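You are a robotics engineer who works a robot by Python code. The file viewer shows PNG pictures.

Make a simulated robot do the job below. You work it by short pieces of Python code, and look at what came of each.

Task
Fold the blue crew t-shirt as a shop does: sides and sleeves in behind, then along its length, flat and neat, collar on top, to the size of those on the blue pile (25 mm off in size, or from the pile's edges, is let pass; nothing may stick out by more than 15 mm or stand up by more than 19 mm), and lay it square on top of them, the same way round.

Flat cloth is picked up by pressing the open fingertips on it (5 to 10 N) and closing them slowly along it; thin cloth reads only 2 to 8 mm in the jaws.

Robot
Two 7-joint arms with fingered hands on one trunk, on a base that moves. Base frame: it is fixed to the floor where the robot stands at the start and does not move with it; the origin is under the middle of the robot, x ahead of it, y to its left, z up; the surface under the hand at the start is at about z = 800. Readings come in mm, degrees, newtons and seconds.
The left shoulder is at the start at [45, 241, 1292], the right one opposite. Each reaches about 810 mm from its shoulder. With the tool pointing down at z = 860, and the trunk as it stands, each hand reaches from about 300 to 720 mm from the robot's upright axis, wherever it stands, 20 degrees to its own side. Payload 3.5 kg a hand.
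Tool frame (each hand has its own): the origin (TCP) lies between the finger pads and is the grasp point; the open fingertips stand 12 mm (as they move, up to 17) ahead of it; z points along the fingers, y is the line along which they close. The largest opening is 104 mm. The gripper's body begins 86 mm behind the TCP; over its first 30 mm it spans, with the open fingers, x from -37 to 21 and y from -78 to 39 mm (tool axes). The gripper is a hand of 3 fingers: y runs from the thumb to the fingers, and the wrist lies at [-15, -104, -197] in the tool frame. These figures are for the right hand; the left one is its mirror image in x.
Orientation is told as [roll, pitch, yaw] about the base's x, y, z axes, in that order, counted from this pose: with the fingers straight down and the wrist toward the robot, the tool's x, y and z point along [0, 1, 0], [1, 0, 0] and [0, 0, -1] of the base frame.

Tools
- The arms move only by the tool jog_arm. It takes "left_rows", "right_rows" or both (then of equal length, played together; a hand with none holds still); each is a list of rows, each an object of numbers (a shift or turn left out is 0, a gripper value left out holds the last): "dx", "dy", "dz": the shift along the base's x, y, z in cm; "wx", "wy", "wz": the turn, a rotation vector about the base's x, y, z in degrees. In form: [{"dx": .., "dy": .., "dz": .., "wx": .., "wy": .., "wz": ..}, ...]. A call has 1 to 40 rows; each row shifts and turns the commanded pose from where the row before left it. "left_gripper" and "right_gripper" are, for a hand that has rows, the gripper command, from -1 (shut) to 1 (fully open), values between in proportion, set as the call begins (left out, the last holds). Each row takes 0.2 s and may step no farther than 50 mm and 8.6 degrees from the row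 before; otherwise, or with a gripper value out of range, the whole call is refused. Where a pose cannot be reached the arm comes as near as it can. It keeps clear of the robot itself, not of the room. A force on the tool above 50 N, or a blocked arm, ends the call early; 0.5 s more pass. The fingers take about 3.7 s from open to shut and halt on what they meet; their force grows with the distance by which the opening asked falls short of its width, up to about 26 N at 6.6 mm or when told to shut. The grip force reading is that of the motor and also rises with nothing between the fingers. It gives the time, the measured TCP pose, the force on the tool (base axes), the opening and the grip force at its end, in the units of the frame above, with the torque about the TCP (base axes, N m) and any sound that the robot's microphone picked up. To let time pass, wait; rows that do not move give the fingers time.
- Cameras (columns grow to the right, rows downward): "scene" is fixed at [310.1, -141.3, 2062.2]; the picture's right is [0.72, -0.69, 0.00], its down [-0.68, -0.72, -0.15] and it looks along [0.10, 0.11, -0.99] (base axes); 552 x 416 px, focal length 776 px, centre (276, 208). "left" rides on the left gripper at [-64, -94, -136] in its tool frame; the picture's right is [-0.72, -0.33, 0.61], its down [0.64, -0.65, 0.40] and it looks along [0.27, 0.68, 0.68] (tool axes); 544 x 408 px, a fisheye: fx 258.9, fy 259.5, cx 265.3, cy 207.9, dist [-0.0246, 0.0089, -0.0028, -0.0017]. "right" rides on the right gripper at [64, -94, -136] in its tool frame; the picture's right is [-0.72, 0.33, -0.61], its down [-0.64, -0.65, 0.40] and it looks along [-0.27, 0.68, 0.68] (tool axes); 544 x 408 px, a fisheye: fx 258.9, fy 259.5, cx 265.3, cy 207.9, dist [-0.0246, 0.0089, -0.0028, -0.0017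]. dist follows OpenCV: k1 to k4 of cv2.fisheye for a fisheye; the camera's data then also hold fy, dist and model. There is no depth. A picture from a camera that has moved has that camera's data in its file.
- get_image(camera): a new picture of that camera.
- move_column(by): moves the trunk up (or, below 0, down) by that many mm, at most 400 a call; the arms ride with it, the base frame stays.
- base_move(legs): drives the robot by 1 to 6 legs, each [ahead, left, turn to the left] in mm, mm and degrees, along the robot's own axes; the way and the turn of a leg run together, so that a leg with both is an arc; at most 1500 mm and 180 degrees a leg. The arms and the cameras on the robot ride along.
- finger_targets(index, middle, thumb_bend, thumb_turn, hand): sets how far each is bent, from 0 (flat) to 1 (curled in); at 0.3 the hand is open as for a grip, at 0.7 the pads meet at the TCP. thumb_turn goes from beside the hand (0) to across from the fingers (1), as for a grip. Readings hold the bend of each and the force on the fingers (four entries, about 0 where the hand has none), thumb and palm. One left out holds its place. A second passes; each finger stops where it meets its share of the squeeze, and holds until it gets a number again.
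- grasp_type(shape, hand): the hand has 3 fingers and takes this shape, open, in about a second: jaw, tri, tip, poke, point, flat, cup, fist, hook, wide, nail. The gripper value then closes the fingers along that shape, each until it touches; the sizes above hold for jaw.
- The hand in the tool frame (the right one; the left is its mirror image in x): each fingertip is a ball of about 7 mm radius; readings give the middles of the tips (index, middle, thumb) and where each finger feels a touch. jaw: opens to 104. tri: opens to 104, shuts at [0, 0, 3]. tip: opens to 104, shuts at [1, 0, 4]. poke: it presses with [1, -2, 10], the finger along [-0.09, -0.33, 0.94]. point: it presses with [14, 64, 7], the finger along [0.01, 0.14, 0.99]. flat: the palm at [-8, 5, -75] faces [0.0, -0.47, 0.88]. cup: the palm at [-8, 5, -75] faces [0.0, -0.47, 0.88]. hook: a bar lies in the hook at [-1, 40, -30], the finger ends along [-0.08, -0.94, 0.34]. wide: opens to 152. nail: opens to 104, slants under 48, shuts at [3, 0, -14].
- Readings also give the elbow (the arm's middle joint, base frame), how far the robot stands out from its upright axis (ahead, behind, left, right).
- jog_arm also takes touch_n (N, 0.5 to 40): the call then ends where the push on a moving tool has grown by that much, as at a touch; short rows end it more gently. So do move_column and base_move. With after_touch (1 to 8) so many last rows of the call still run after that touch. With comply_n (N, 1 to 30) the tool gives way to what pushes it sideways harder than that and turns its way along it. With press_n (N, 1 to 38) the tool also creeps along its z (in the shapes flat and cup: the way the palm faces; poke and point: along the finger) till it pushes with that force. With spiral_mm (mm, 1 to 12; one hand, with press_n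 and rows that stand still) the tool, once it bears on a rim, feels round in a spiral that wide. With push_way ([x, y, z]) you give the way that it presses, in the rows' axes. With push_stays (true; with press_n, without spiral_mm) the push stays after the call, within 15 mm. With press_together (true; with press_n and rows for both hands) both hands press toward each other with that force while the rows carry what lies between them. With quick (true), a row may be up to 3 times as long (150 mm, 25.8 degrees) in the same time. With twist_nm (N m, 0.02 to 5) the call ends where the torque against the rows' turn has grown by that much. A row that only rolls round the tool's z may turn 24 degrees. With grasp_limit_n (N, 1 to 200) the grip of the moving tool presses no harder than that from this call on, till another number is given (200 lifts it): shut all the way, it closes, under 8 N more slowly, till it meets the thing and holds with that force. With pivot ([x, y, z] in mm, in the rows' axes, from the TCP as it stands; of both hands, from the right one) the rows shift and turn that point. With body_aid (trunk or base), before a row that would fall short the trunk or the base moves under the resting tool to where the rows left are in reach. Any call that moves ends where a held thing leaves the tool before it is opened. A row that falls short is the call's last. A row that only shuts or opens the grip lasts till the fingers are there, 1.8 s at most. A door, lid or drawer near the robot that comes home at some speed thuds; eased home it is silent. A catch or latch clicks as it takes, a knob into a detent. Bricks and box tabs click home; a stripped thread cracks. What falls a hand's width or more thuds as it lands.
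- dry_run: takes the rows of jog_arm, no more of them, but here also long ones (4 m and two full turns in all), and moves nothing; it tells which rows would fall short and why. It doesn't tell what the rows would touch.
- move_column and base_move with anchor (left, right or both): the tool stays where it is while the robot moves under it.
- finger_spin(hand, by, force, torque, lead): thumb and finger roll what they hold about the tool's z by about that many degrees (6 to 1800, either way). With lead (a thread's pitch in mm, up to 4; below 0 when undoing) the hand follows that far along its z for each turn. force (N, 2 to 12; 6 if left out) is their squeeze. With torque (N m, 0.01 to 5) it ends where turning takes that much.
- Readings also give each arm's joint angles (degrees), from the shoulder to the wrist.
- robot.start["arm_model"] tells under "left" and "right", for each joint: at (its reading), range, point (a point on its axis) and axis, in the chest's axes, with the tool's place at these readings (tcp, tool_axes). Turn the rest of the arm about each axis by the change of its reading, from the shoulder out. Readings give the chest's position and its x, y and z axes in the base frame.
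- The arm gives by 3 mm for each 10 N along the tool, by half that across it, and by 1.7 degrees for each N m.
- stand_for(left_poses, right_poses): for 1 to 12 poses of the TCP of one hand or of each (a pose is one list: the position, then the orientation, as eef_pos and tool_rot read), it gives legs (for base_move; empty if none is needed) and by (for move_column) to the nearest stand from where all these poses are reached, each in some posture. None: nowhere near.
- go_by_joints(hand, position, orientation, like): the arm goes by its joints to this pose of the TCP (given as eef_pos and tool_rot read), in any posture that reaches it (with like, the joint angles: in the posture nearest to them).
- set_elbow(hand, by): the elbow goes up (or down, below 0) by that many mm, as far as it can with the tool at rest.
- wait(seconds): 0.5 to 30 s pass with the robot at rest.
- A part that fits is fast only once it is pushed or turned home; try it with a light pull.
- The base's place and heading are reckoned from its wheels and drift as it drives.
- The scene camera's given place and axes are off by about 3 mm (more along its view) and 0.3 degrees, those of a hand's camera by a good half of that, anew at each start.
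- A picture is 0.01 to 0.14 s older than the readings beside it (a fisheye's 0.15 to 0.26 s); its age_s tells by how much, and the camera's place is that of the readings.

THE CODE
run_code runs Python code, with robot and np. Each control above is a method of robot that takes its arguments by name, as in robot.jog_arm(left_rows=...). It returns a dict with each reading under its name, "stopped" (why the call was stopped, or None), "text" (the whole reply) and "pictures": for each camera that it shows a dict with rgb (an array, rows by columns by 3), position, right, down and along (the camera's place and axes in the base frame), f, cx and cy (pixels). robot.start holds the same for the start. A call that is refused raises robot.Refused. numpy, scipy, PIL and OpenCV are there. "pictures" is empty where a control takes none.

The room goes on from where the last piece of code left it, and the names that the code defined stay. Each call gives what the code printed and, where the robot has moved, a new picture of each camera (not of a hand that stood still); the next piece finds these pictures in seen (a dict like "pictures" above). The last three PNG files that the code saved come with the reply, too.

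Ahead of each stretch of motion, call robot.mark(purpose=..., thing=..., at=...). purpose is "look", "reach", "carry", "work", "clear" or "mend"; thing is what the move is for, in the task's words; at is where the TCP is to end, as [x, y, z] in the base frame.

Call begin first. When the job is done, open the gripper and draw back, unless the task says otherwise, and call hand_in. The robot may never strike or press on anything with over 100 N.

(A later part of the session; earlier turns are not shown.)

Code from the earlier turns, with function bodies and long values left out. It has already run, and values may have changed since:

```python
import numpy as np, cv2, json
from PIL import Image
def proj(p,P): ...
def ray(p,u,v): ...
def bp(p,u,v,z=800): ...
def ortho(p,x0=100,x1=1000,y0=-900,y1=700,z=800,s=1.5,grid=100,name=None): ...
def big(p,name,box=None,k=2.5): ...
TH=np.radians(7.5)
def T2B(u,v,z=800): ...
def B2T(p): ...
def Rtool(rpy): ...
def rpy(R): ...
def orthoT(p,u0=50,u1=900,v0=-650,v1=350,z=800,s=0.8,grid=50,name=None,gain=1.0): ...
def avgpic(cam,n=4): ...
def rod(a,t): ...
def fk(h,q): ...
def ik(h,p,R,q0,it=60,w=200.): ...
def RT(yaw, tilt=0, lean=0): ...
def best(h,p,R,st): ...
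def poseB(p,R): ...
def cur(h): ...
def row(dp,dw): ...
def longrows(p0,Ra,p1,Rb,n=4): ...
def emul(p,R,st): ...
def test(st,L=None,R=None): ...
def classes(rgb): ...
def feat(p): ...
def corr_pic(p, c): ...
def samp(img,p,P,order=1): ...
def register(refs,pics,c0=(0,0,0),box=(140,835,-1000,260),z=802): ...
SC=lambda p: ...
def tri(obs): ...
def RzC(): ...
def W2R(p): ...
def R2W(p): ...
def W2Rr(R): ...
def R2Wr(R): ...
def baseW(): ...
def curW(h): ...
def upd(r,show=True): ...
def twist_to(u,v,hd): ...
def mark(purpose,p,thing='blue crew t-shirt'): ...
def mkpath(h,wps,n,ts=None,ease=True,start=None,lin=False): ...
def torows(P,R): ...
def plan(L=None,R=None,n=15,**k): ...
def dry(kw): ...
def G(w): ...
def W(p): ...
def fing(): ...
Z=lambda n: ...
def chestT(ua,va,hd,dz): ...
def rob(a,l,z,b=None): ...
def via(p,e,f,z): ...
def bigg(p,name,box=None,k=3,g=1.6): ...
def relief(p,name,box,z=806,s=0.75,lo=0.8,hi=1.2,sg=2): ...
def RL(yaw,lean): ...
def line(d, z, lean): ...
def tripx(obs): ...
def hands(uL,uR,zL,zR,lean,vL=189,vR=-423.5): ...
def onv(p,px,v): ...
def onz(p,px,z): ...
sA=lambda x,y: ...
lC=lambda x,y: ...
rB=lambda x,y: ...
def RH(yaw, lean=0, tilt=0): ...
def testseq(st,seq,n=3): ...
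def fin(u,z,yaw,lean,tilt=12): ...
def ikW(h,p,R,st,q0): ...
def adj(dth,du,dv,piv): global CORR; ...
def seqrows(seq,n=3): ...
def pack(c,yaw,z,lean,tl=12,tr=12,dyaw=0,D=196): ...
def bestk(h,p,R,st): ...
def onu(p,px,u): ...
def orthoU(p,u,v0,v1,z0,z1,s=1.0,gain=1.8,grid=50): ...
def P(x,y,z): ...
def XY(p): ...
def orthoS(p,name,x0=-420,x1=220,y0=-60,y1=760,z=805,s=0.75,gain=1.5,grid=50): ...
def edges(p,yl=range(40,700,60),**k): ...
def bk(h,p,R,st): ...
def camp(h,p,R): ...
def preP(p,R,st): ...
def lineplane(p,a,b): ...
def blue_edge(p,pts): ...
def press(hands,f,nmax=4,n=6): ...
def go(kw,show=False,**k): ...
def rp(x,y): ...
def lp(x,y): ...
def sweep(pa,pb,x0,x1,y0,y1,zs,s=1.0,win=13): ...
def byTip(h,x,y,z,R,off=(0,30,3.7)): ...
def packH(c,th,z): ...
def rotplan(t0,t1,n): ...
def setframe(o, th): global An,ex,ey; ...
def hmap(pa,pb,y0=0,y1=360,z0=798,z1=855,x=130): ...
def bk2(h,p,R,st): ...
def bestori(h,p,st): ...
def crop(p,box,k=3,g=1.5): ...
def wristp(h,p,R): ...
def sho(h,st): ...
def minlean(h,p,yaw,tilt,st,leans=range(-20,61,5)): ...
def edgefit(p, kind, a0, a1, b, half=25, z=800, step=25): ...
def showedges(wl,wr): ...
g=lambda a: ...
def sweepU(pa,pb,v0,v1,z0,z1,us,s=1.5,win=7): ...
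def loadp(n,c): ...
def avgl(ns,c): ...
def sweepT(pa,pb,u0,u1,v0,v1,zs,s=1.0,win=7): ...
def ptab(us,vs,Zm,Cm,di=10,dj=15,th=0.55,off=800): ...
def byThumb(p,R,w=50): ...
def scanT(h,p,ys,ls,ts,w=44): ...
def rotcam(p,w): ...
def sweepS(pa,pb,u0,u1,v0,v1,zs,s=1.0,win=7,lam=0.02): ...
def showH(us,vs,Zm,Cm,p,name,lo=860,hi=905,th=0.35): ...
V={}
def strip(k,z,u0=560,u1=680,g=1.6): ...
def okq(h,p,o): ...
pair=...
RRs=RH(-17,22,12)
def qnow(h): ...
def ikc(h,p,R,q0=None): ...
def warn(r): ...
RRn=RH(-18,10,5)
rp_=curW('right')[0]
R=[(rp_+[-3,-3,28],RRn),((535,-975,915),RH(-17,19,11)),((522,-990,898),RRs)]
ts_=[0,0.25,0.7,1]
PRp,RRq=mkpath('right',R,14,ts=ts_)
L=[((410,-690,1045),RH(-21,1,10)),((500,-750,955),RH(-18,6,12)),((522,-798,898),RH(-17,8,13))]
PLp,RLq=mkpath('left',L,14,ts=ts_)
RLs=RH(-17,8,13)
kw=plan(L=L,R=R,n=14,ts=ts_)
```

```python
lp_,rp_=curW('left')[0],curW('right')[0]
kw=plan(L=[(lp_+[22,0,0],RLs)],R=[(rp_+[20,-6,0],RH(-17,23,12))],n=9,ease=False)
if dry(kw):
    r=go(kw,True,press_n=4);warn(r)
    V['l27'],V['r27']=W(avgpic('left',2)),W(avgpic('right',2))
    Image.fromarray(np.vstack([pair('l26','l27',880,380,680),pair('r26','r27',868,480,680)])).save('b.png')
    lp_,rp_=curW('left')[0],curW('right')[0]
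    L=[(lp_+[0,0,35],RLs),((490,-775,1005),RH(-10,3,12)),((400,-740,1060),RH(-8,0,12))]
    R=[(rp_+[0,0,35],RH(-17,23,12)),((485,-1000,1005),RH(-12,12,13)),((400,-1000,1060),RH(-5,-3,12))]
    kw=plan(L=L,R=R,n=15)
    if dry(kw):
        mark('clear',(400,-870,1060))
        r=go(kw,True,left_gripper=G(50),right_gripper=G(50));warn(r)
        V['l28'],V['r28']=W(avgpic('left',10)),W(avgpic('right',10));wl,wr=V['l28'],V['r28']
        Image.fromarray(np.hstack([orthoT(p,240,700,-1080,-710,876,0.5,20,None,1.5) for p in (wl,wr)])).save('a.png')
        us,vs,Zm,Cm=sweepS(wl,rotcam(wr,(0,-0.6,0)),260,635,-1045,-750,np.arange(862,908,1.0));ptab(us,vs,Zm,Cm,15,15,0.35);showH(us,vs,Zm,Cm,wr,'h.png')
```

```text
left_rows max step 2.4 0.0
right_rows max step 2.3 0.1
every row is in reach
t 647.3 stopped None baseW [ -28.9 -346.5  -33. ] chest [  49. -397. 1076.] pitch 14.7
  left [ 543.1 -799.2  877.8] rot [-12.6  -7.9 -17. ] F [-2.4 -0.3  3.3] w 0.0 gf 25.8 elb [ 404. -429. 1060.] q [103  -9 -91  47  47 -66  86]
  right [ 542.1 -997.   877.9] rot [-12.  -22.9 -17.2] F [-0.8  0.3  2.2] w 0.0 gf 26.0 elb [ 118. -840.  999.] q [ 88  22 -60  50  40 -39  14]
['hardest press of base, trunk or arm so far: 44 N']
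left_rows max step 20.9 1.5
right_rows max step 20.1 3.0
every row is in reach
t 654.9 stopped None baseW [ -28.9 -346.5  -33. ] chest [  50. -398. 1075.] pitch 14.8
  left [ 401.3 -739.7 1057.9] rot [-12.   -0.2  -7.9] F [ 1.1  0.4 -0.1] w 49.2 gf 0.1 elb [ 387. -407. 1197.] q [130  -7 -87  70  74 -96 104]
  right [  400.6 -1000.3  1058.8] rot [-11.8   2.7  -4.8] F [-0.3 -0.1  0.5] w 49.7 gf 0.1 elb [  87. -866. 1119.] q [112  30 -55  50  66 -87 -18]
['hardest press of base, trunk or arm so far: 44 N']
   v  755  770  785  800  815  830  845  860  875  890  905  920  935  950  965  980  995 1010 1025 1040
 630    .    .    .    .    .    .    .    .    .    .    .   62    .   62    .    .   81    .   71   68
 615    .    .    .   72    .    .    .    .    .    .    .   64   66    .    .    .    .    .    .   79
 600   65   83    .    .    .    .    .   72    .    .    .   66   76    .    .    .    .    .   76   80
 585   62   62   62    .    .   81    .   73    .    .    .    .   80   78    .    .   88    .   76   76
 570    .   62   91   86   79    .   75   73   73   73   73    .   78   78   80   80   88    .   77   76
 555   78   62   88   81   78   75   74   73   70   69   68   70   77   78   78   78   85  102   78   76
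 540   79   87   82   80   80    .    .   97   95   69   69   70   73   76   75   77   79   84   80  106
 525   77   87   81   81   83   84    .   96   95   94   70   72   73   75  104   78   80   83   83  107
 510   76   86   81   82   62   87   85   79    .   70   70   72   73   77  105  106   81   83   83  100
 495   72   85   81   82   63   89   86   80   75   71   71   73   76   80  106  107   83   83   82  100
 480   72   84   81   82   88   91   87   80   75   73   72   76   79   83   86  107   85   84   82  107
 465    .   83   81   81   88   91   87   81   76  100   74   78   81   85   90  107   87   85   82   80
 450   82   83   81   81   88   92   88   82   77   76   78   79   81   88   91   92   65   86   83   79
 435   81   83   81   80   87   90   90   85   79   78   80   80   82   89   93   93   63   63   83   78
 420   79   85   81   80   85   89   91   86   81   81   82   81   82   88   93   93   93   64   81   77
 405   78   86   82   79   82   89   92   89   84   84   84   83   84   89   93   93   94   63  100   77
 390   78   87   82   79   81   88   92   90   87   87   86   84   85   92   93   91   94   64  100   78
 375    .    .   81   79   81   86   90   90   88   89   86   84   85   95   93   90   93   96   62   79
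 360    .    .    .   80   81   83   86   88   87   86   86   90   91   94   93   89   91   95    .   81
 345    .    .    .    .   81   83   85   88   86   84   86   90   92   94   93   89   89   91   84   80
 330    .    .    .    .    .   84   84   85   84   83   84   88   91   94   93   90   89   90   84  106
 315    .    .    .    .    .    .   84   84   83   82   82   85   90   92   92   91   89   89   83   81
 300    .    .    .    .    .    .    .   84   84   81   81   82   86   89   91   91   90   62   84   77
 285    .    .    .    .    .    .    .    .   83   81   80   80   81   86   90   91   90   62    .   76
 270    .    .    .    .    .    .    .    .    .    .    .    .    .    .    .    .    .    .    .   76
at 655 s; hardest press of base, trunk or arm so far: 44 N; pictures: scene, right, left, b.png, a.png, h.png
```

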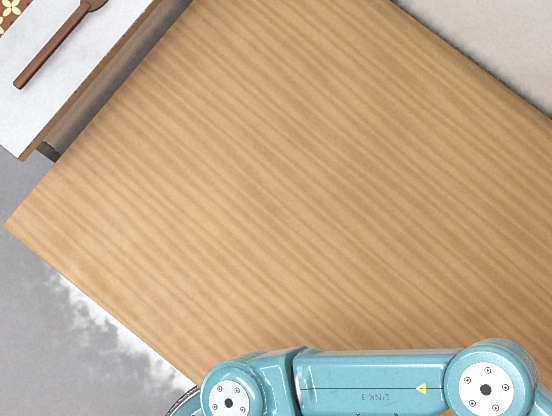

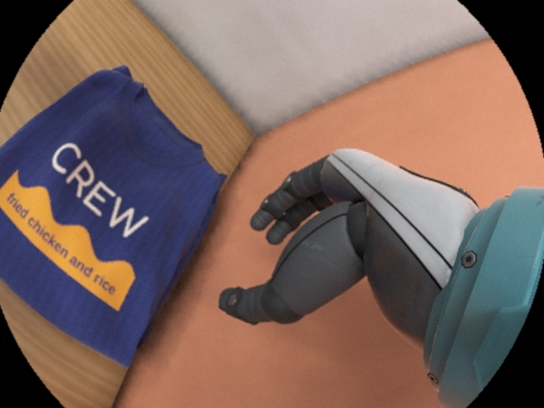

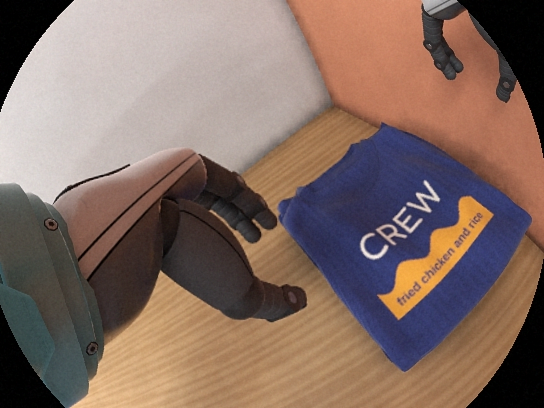

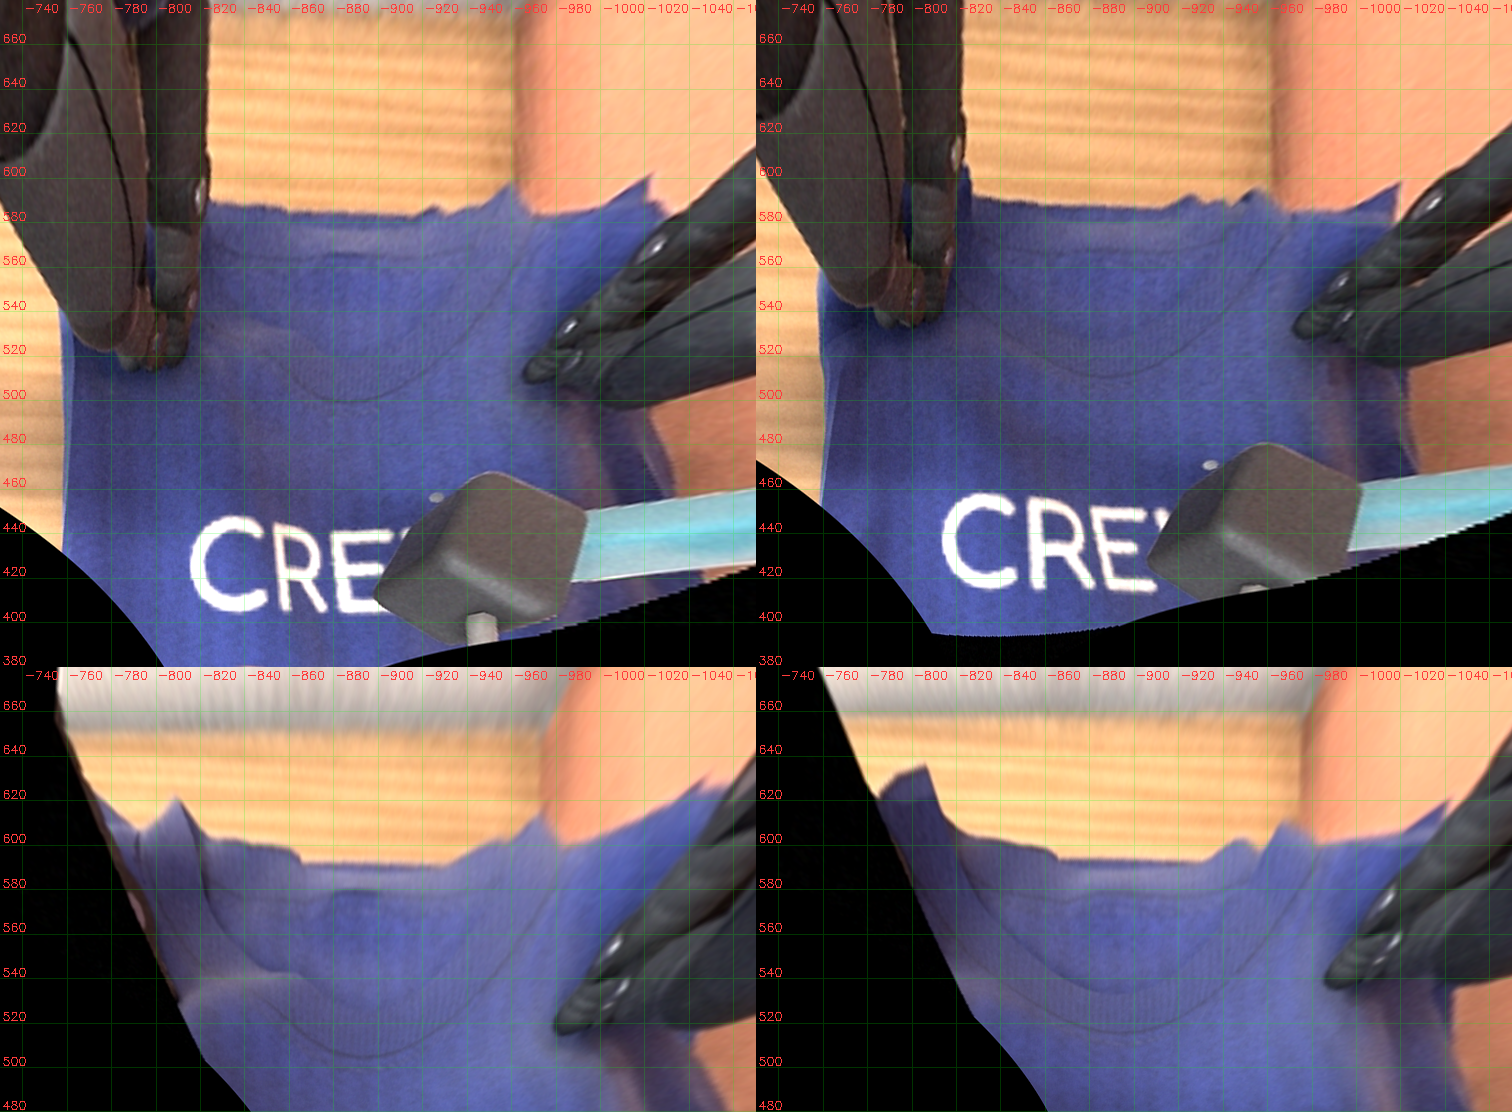

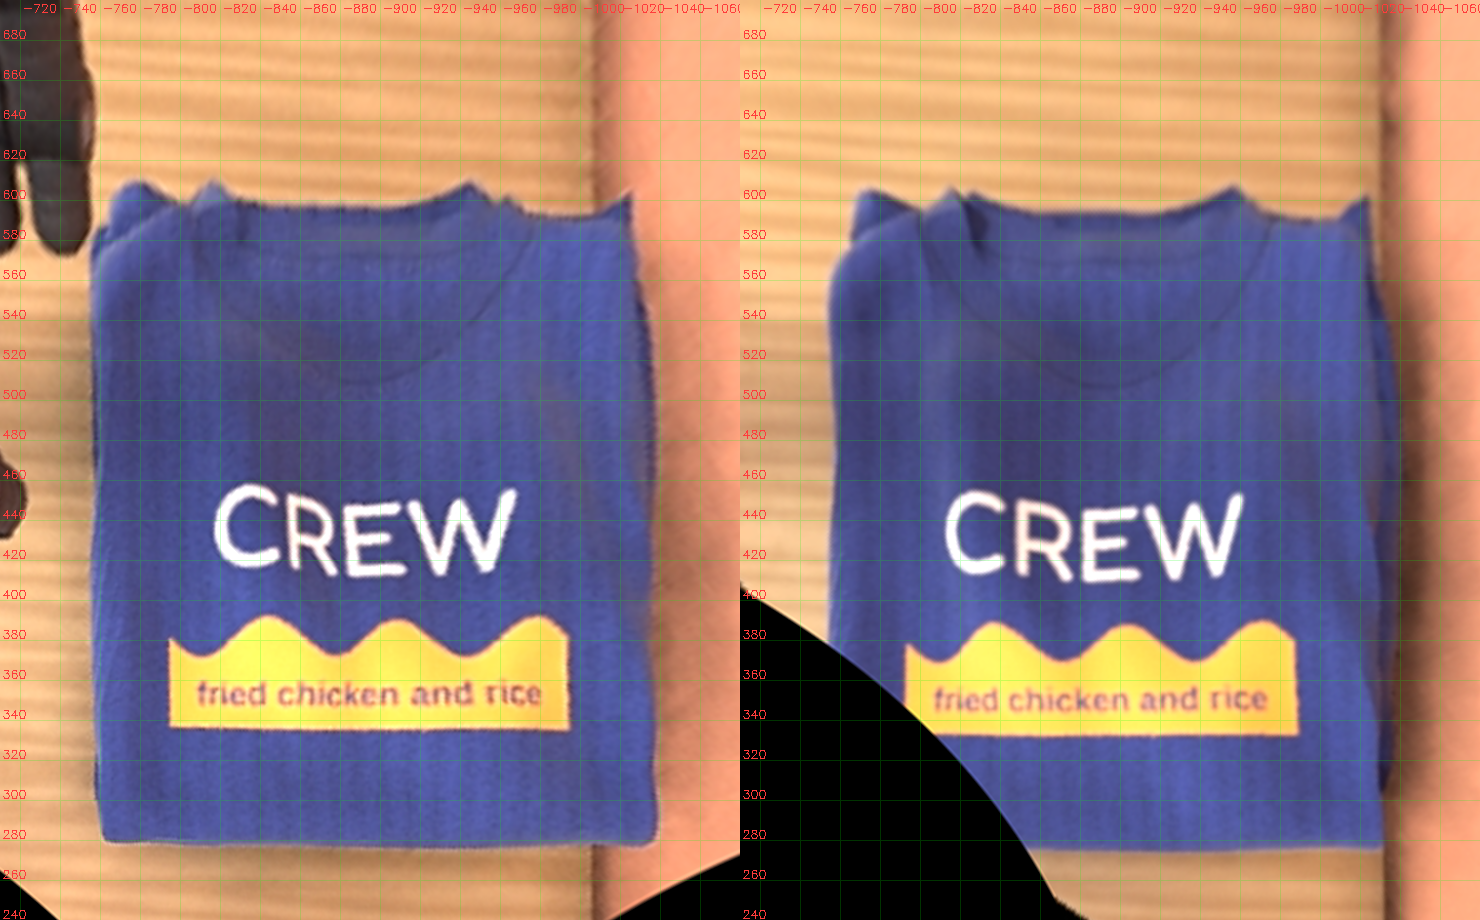

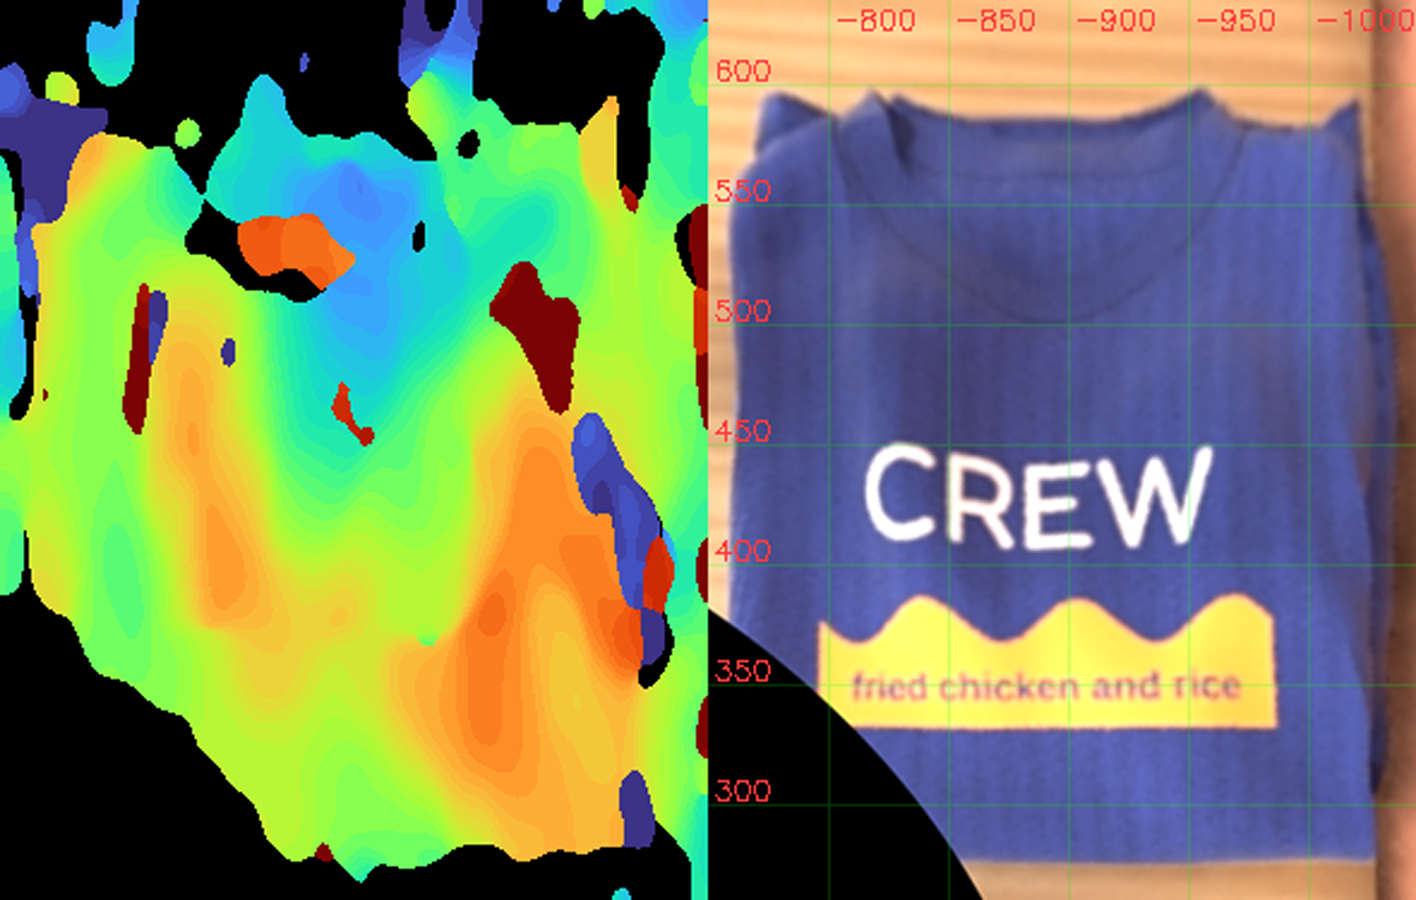

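```python
RLe=RH(-88,42,0)
g0=byThumb((556,-722,880),RLe,44)
print(g0[0].round(),[(lambda z:(z[0].round(),round(z[1],1),z[2].round()))(ikc('left',p,RLe)) for p in (g0[0],(556,-772,888),(572,-776,935))])
L=[((480,-700,1000),RH(-45,20,6)),((550,-715,930),RH(-80,38,1)),g0]
kw=plan(L=L,n=17)
if dry(kw):
    mark('reach',g0[0])
    r=go(kw,True,left_gripper=G(44));warn(r)
    V['l29'],V['r29']=W(avgpic('left',6)),W(avgpic('right',6))
    bigg(V['l29'],'l.png',None,2,1.7)
    def orthoV(p,v,u0,u1,z0,z1,s=0.3,gain=1.8,grid=10):
        zs=np.arange(z1,z0,-s);us=np.arange(u1,u0,-s);Zz,U=np.meshgrid(zs,us,indexing='ij');Vv=np.full_like(U,v)
        uv=proj(p,np.stack([U*np.cos(TH)-Vv*np.sin(TH),U*np.sin(TH)+Vv*np.cos(TH),Zz],-1)).astype(np.float32)
        im=cv2.remap(np.clip(p['rgb'].astype(float)*gain,0,255).astype(np.uint8),uv[...,0]-0.5,uv[...,1]-0.5,cv2.INTER_CUBIC)
        for x in range(int(np.ceil(z0/grid)*grid),int(z1),grid): cv2.putText(im,str(x),(2,int((z1-x)/s)+4),0,0.4,(255,60,60),1)
        for y in range(int(np.ceil(u0/20)*20),int(u1),20): cv2.putText(im,str(y),(int((u1-y)/s)-10,12),0,0.4,(255,60,60),1)
        return im
    Image.fromarray(orthoV(V['l29'],-760,260,660,790,930,0.28,2.0)).save('a.png');print(B2T(np.array(V['l29']['position'])))
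```

```text
[ 557. -742.  902.] [(array([  99.,   25., -101.,   72.,   14.,    9.,   74.]), np.float64(0.2), array([ 487., -270., 1042.])), (array([  97.,   19., -100.,   62.,   13.,   11.,   75.]), np.float64(0.0), array([ 475., -305., 1031.])), (array([ 108.,   16., -113.,   59.,   32.,   16.,   69.]), np.float64(0.1), array([ 474., -317., 1081.]))]
left_rows max step 17.7 6.3
every row is in reach
t 658.8 stopped None baseW [ -28.9 -346.5  -33. ] chest [  50. -397. 1076.] pitch 14.7
  left [ 556.8 -741.3  901.9] rot [  0.  -41.8 -88.1] F [ 2.1  0.3 -0.7] w 44.2 gf 0.1 elb [ 492. -271. 1052.] q [ 102   26 -104   74   32    8   59]
  right [ 400.8 -999.9 1058.7] rot [-11.8   2.7  -4.8] F [-0.1 -0.4  0.9] w 49.7 gf 0.1 elb [  87. -866. 1119.] q [111  30 -55  50  66 -86 -18]
['hardest press of base, trunk or arm so far: 44 N']
[ 488.06825237 -583.6231806   939.7       ]
at 659 s; hardest press of base, trunk or arm so far: 44 N; pictures: scene, left, l.png, a.png
```

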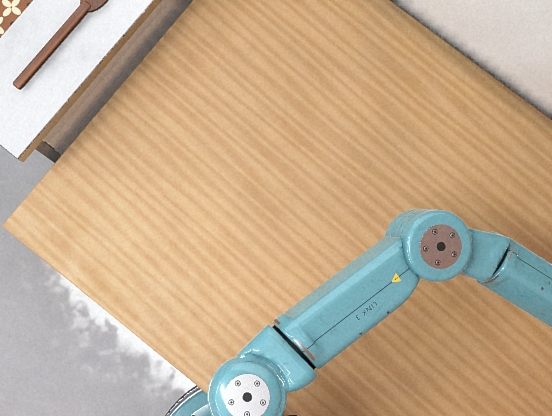

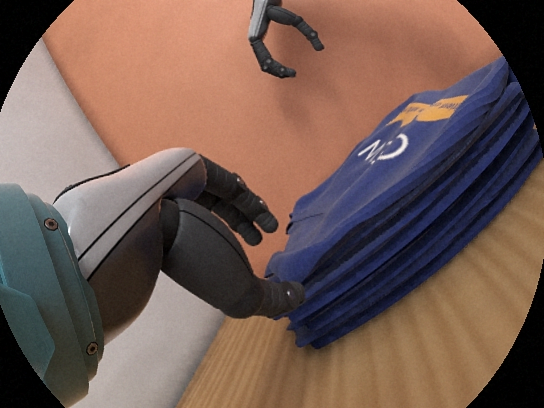

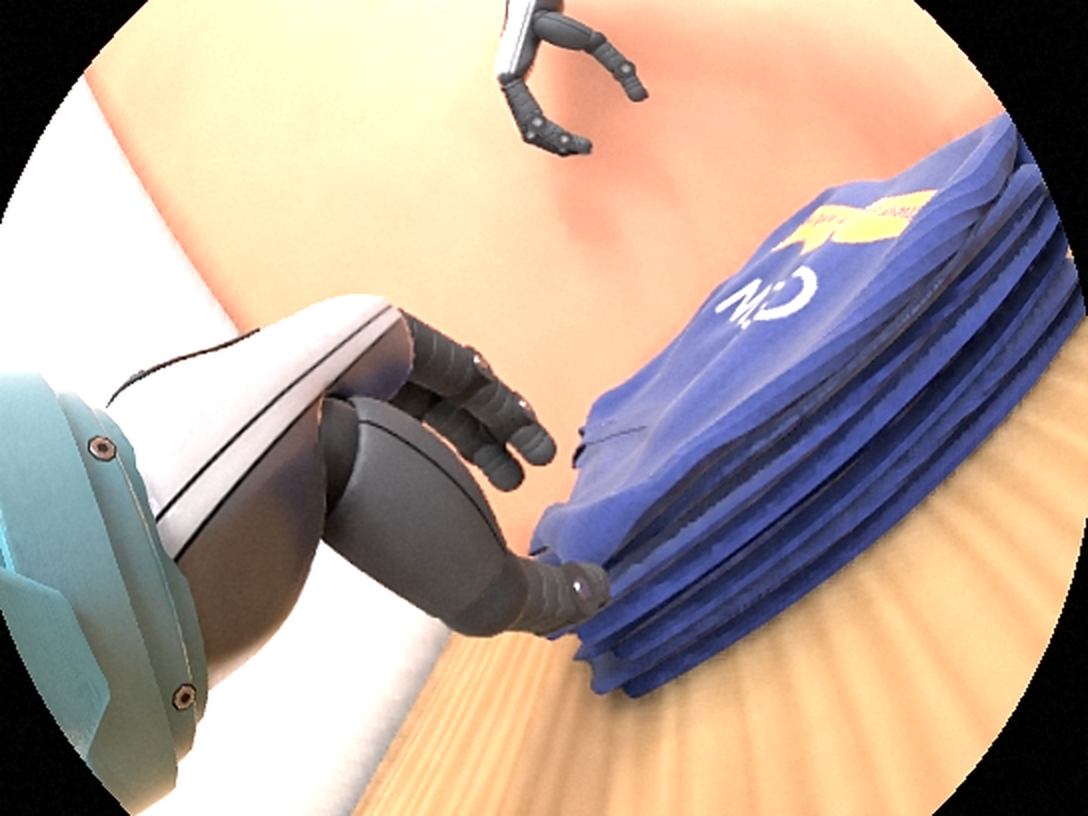

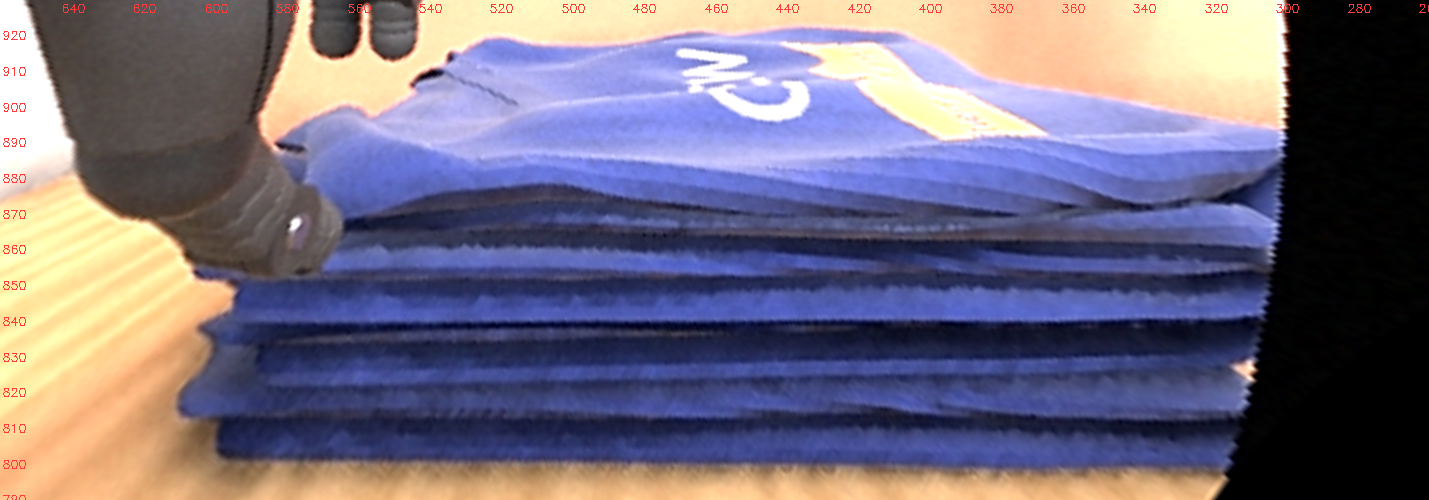

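```python
g1=byThumb((553,-741,869),RLe,44)
mark('reach',g1[0]+[0,-13,3])
r=go(plan(L=[g1],n=4),touch_n=3)
lp_=curW('left')[0]
kw=plan(L=[(lp_+[0,-7,3],RLe),(lp_+[0,-14,2],RLe)],n=7,ease=False);kw={k:v+Z(4) for k,v in kw.items()}
r=go(kw,True,left_gripper=-1,grasp_limit_n=8);warn(r);fing()
V['l30'],V['r30']=W(avgpic('left',3)),W(avgpic('right',3))
bigg(V['l30'],'l.png',None,2,1.7);Image.fromarray(orthoV(V['l30'],-760,400,660,820,930,0.2,2.0)).save('a.png');bigg(V['r30'],'r.png',(20,10,280,230),4,1.6)
```

```text
left_rows max step 7.2 0.1
left_rows max step 2.3 0.1
t 663.1 stopped None baseW [ -28.9 -346.5  -33. ] chest [  50. -397. 1076.] pitch 14.7
  left [ 553.9 -774.7  892.3] rot [ -0.  -41.8 -88. ] F [ 2.1  1.1 -0.8] w 0.0 gf 8.2 elb [ 482. -308. 1045.] q [ 101   19 -105   65   32   10   60]
  right [  400.8 -1000.   1058.6] rot [-11.8   2.7  -4.8] F [ 0.3 -0.2  0.7] w 49.7 gf 0.1 elb [  87. -866. 1119.] q [111  30 -55  50  66 -86 -18]
['hardest press of base, trunk or arm so far: 44 N']
  left tips [[-5.9, 4.2, 5.1], [10.5, 5.1, 4.3], [-0.2, -10.1, 3.7]] ff [0.0, 0.1, 0.0, 0.0, 0.1, 0.0] {'left_touch': [None, None, [4.6, -29.7, 11.4]]}
  right tips [[5.7, 31.5, 4.0], [-10.5, 32.1, 2.7], [0.0, -33.1, 2.3]] ff [0.0, 0.0, 0.1, 0.1, 0.1, 0.1] {'right_touch': [None, None, [3.6, -31.3, 12.4]]}
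at 663 s; hardest press of base, trunk or arm so far: 44 N; pictures: scene, left, l.png, a.png, r.png
```

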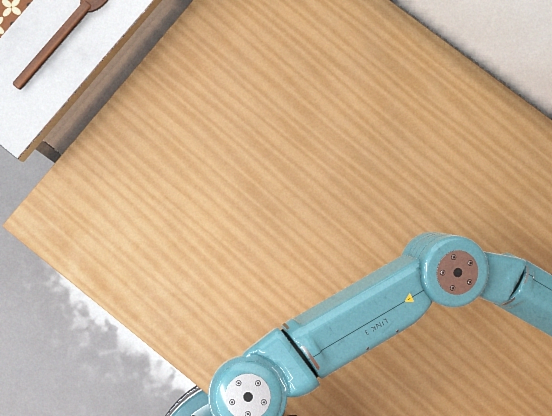

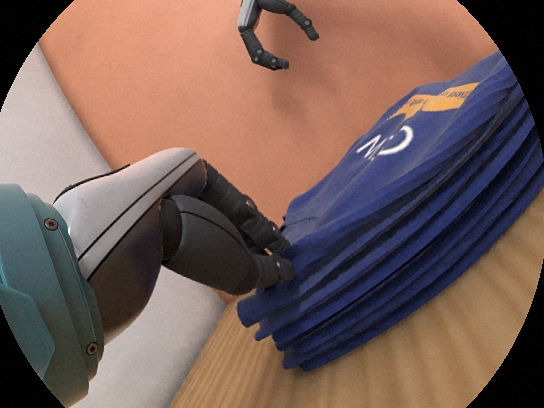

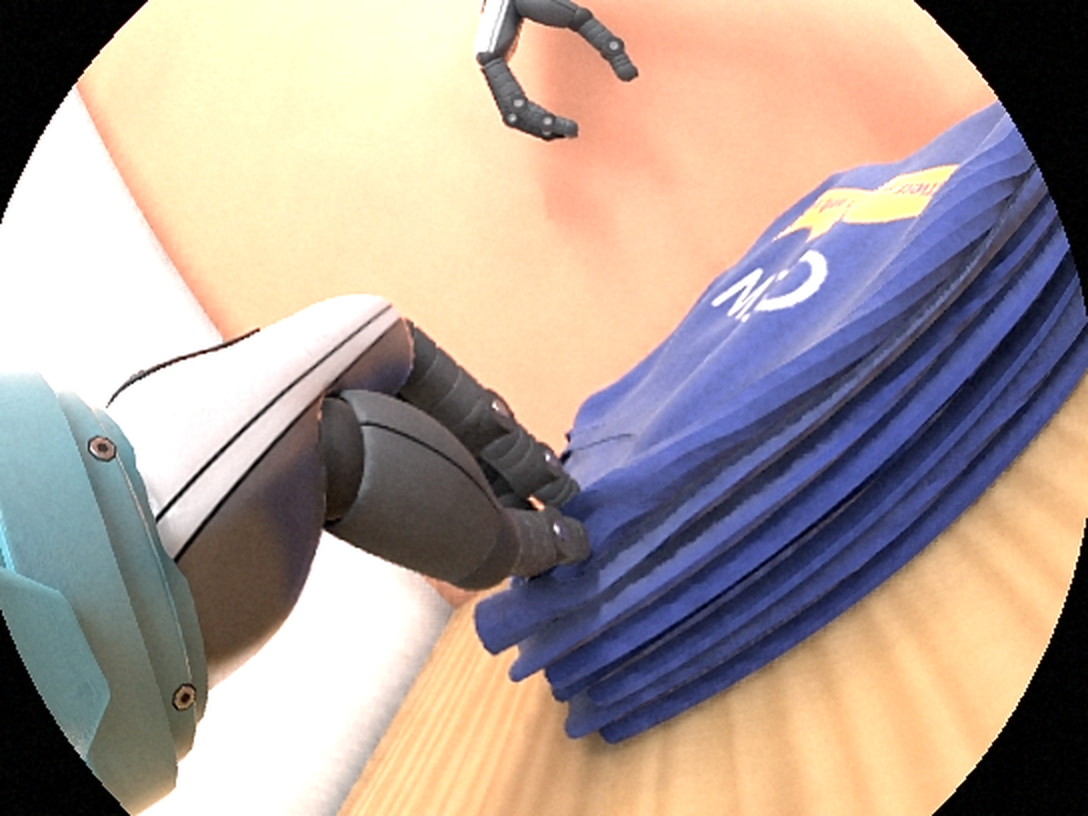

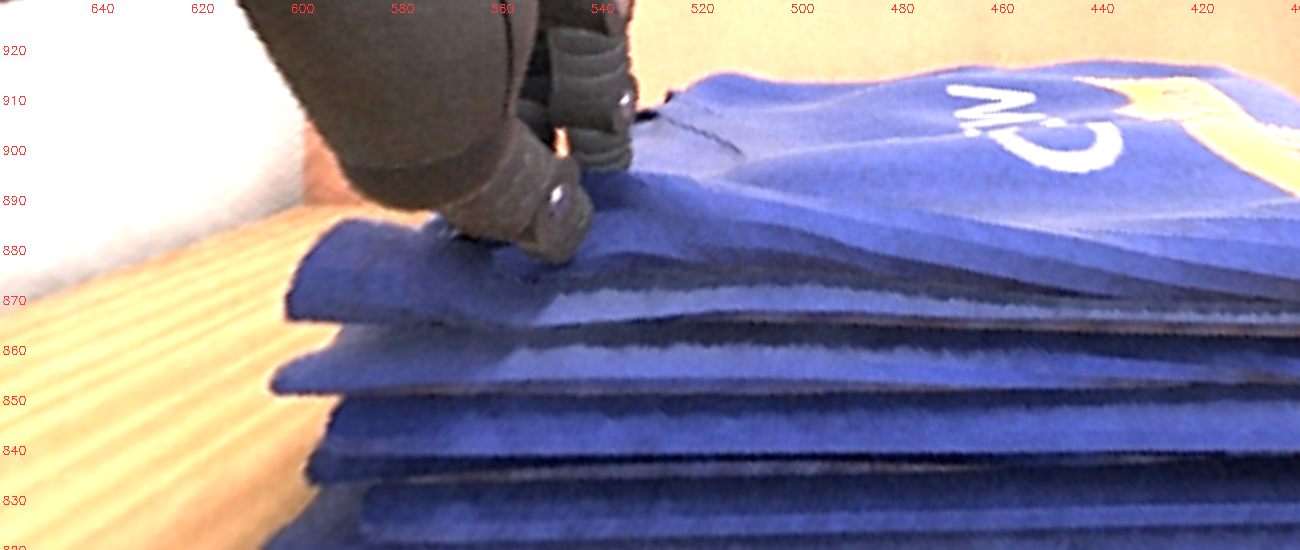

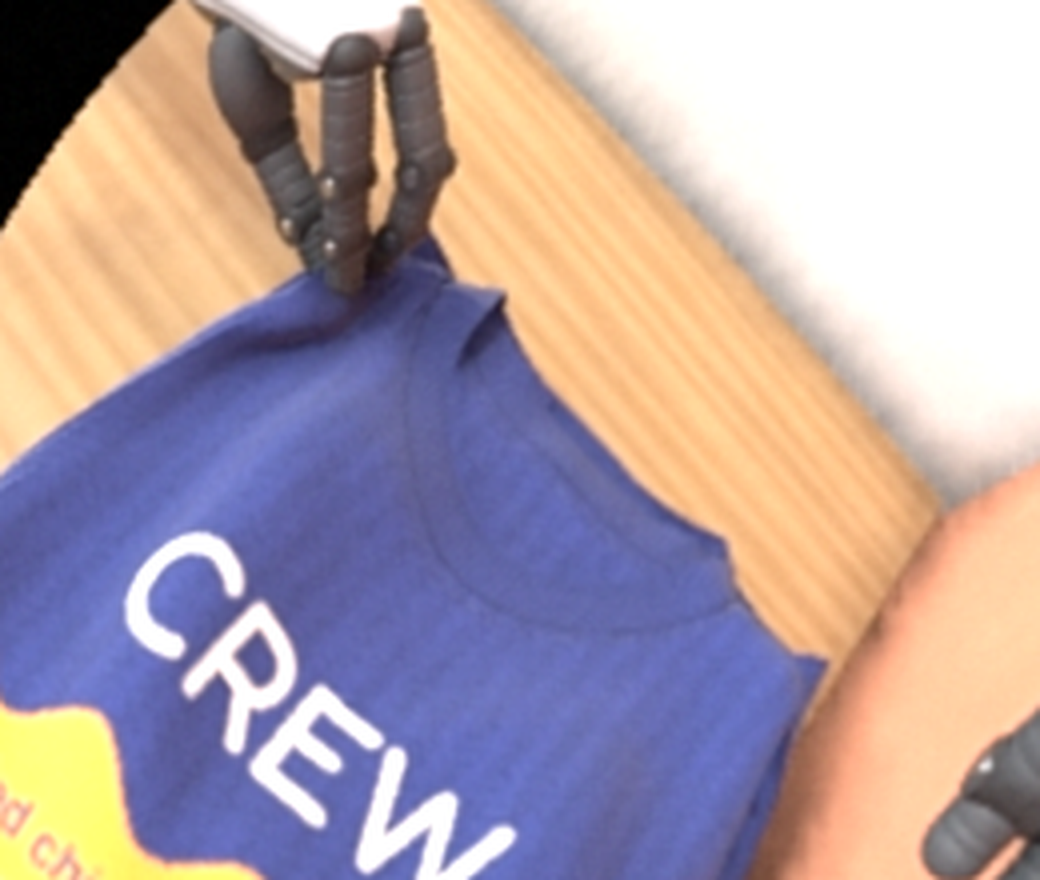

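```python
lp_=curW('left')[0];LP0=lp_.copy()
kw=plan(L=[(lp_+[2,-3,25],RLe),(lp_+[8,-9,45],RLe)],n=7)
if dry(kw):
    mark('work',lp_+[8,-9,45])
    r=go(kw,True);warn(r)
    V['l31'],V['r31']=W(avgpic('left',3)),W(avgpic('right',3))
    bigg(V['l31'],'l.png',None,2,1.7);bigg(V['r31'],'r.png',(0,0,280,260),4,1.6)
    Image.fromarray(pair('r28','r31',878,240,680,1.5)).save('a.png')
```

```text
left_rows max step 8.5 0.1
every row is in reach
t 664.8 stopped None baseW [ -28.9 -346.5  -33. ] chest [  50. -397. 1076.] pitch 14.7
  left [ 561.6 -783.5  938. ] rot [ -0.1 -42.6 -87.9] F [ 2.3  0.2 -1.5] w 0.0 gf 8.2 elb [ 480. -316. 1079.] q [ 108   17 -110   63   34   12   66]
  right [  400.7 -1000.   1058.6] rot [-11.8   2.7  -4.8] F [ 0.1 -0.3  0.6] w 49.7 gf 0.0 elb [  87. -866. 1119.] q [111  30 -55  50  66 -86 -18]
['hardest press of base, trunk or arm so far: 44 N']
at 665 s; hardest press of base, trunk or arm so far: 44 N; pictures: scene, left, l.png, r.png, a.png
```

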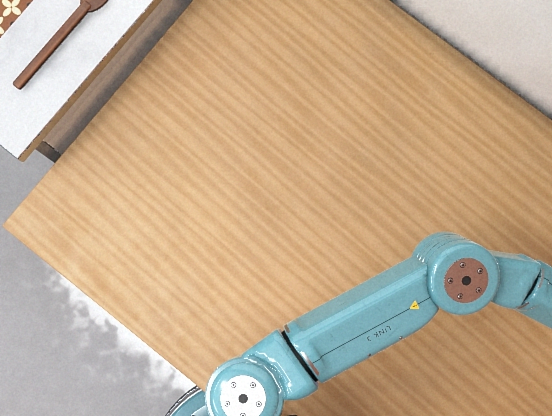

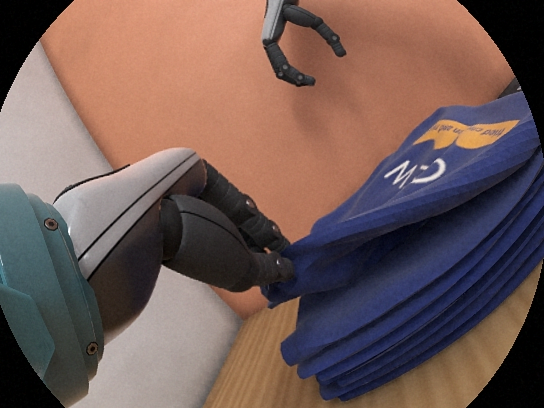

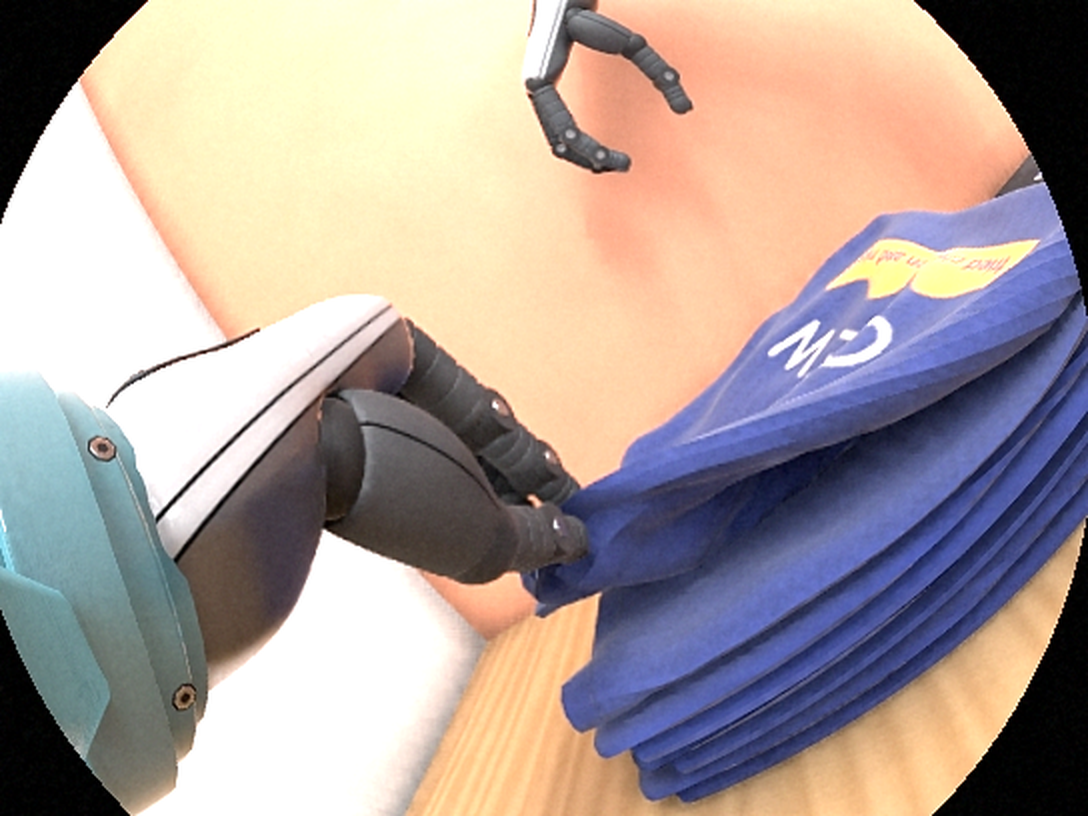

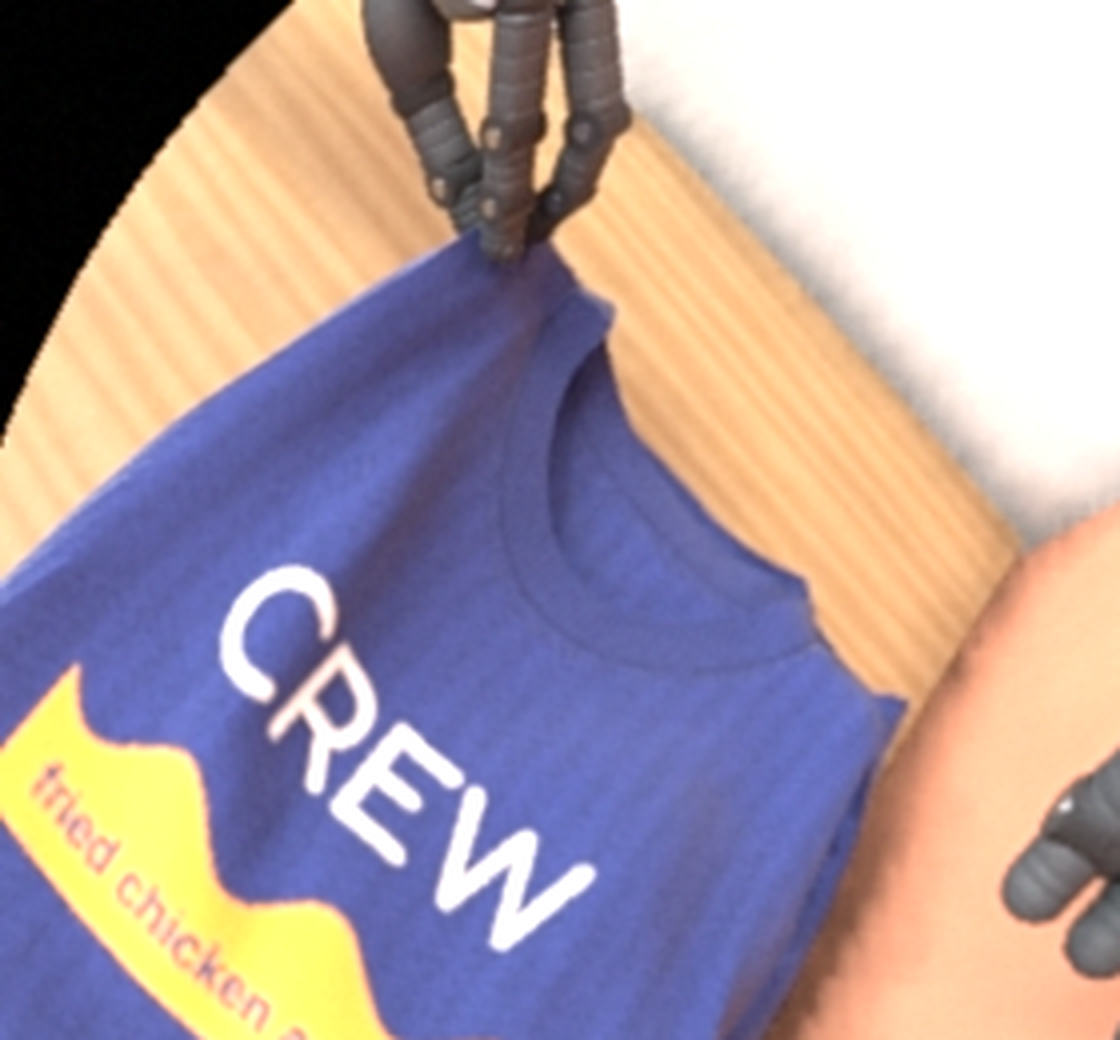

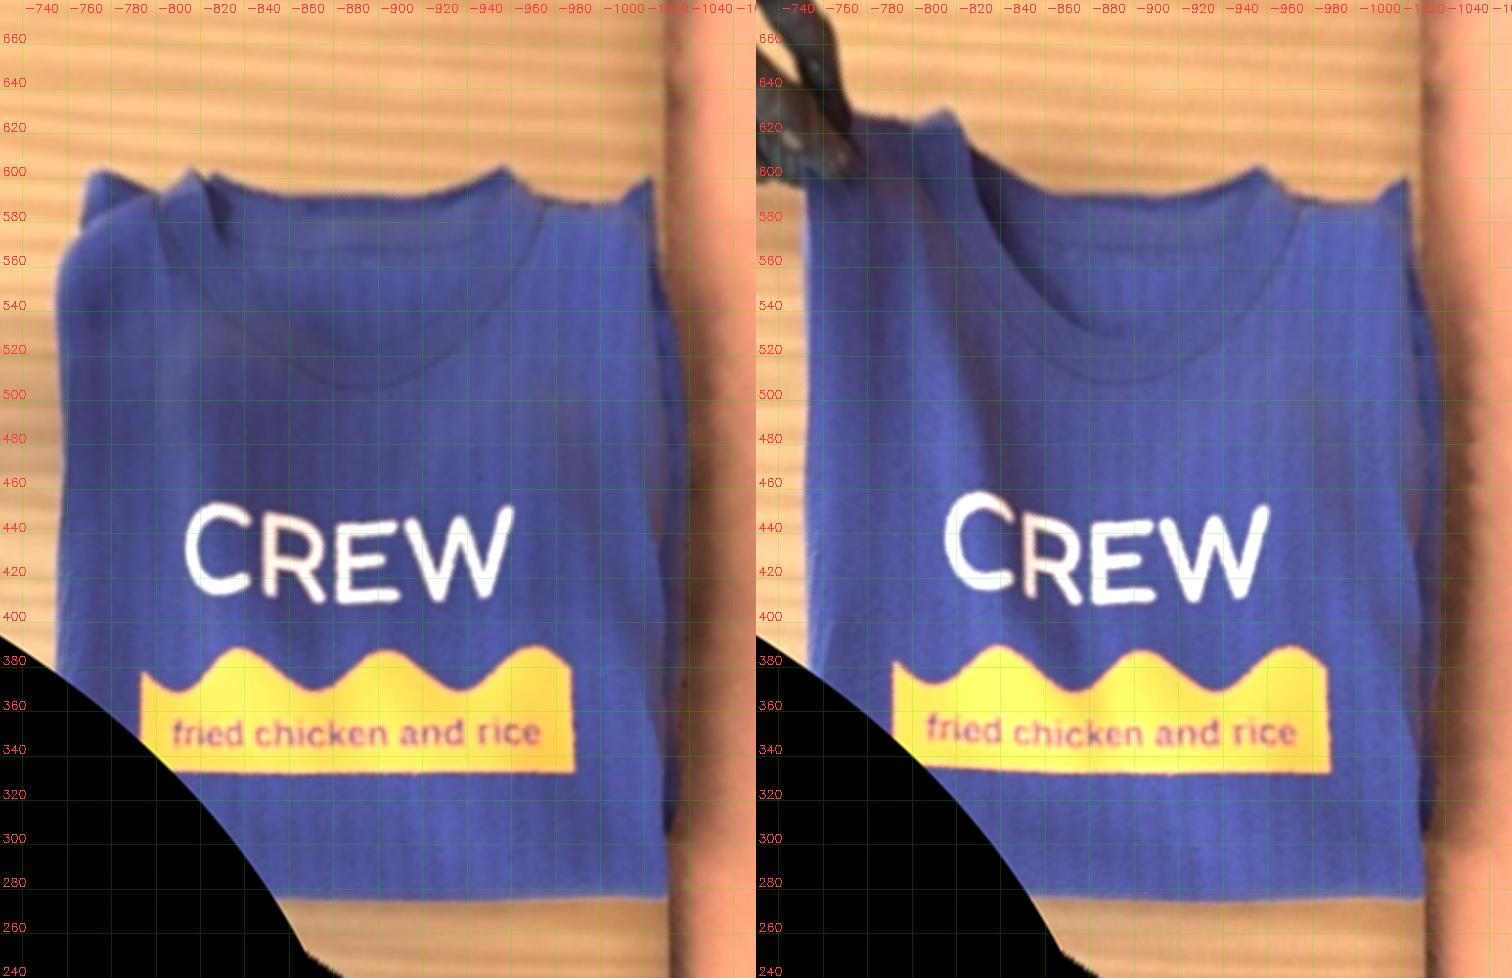

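```python
import inspect
print(curW('left'),curW('right'))
```

```text
(array([ 561.61548074, -783.51616496,  938.        ]), array([[ 0.99936396,  0.02710171,  0.02317712],
       [ 0.0356375 , -0.735598  , -0.67648027],
       [-0.00128473,  0.67687597, -0.73609597]])) (array([ 400.72379525, -999.98007775, 1058.6       ]), array([[ 0.07213983,  0.9954012 , -0.06302615],
       [ 0.97625304, -0.08341122, -0.19993139],
       [-0.20426904, -0.04710645, -0.97778072]]))
at 665 s; hardest press of base, trunk or arm so far: 44 N; pictures: none, as the robot has not moved
```

```python
V['l32']=avgpic('left',4);V['r32']=avgpic('right',4)
def big(p,g=1.6,s=2): return cv2.resize(np.clip(p['rgb'].astype(float)*g,0,255).astype(np.uint8),None,fx=s,fy=s,interpolation=cv2.INTER_CUBIC)
Image.fromarray(big(V['l32'])).save('a.png');Image.fromarray(big(V['r32'])).save('b.png')
print(V['r32'].keys(), V['r31'].keys())
print(V['r32']['position'],V['r31']['position'])
fing()
```

```text
dict_keys(['position', 'right', 'down', 'along', 'f', 'cx', 'cy', 'fy', 'dist', 'model', 'age_s', 'rgb']) dict_keys(['position', 'right', 'down', 'along', 'f', 'cx', 'cy', 'fy', 'dist', 'model', 'age_s', 'rgb'])
[ 440.5 -841.2 1182.5] [ 435.09588024 -853.13354787 1182.5       ]
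  left tips [[-5.9, 4.2, 5.1], [11.3, 4.6, 5.0], [-1.0, -9.4, 3.4]] ff [0.0, 0.0, 0.0, 0.1, 0.0, 0.0] {'left_touch': [None, None, [4.6, -29.7, 11.4]]}
  right tips [[5.7, 31.5, 4.0], [-10.5, 32.1, 2.7], [0.0, -33.1, 2.3]] ff [0.0, 0.1, 0.1, 0.1, 0.1, 0.0] {'right_touch': [None, None, [3.6, -31.3, 12.4]]}
at 665 s; hardest press of base, trunk or arm so far: 44 N; pictures: a.png, b.png
```

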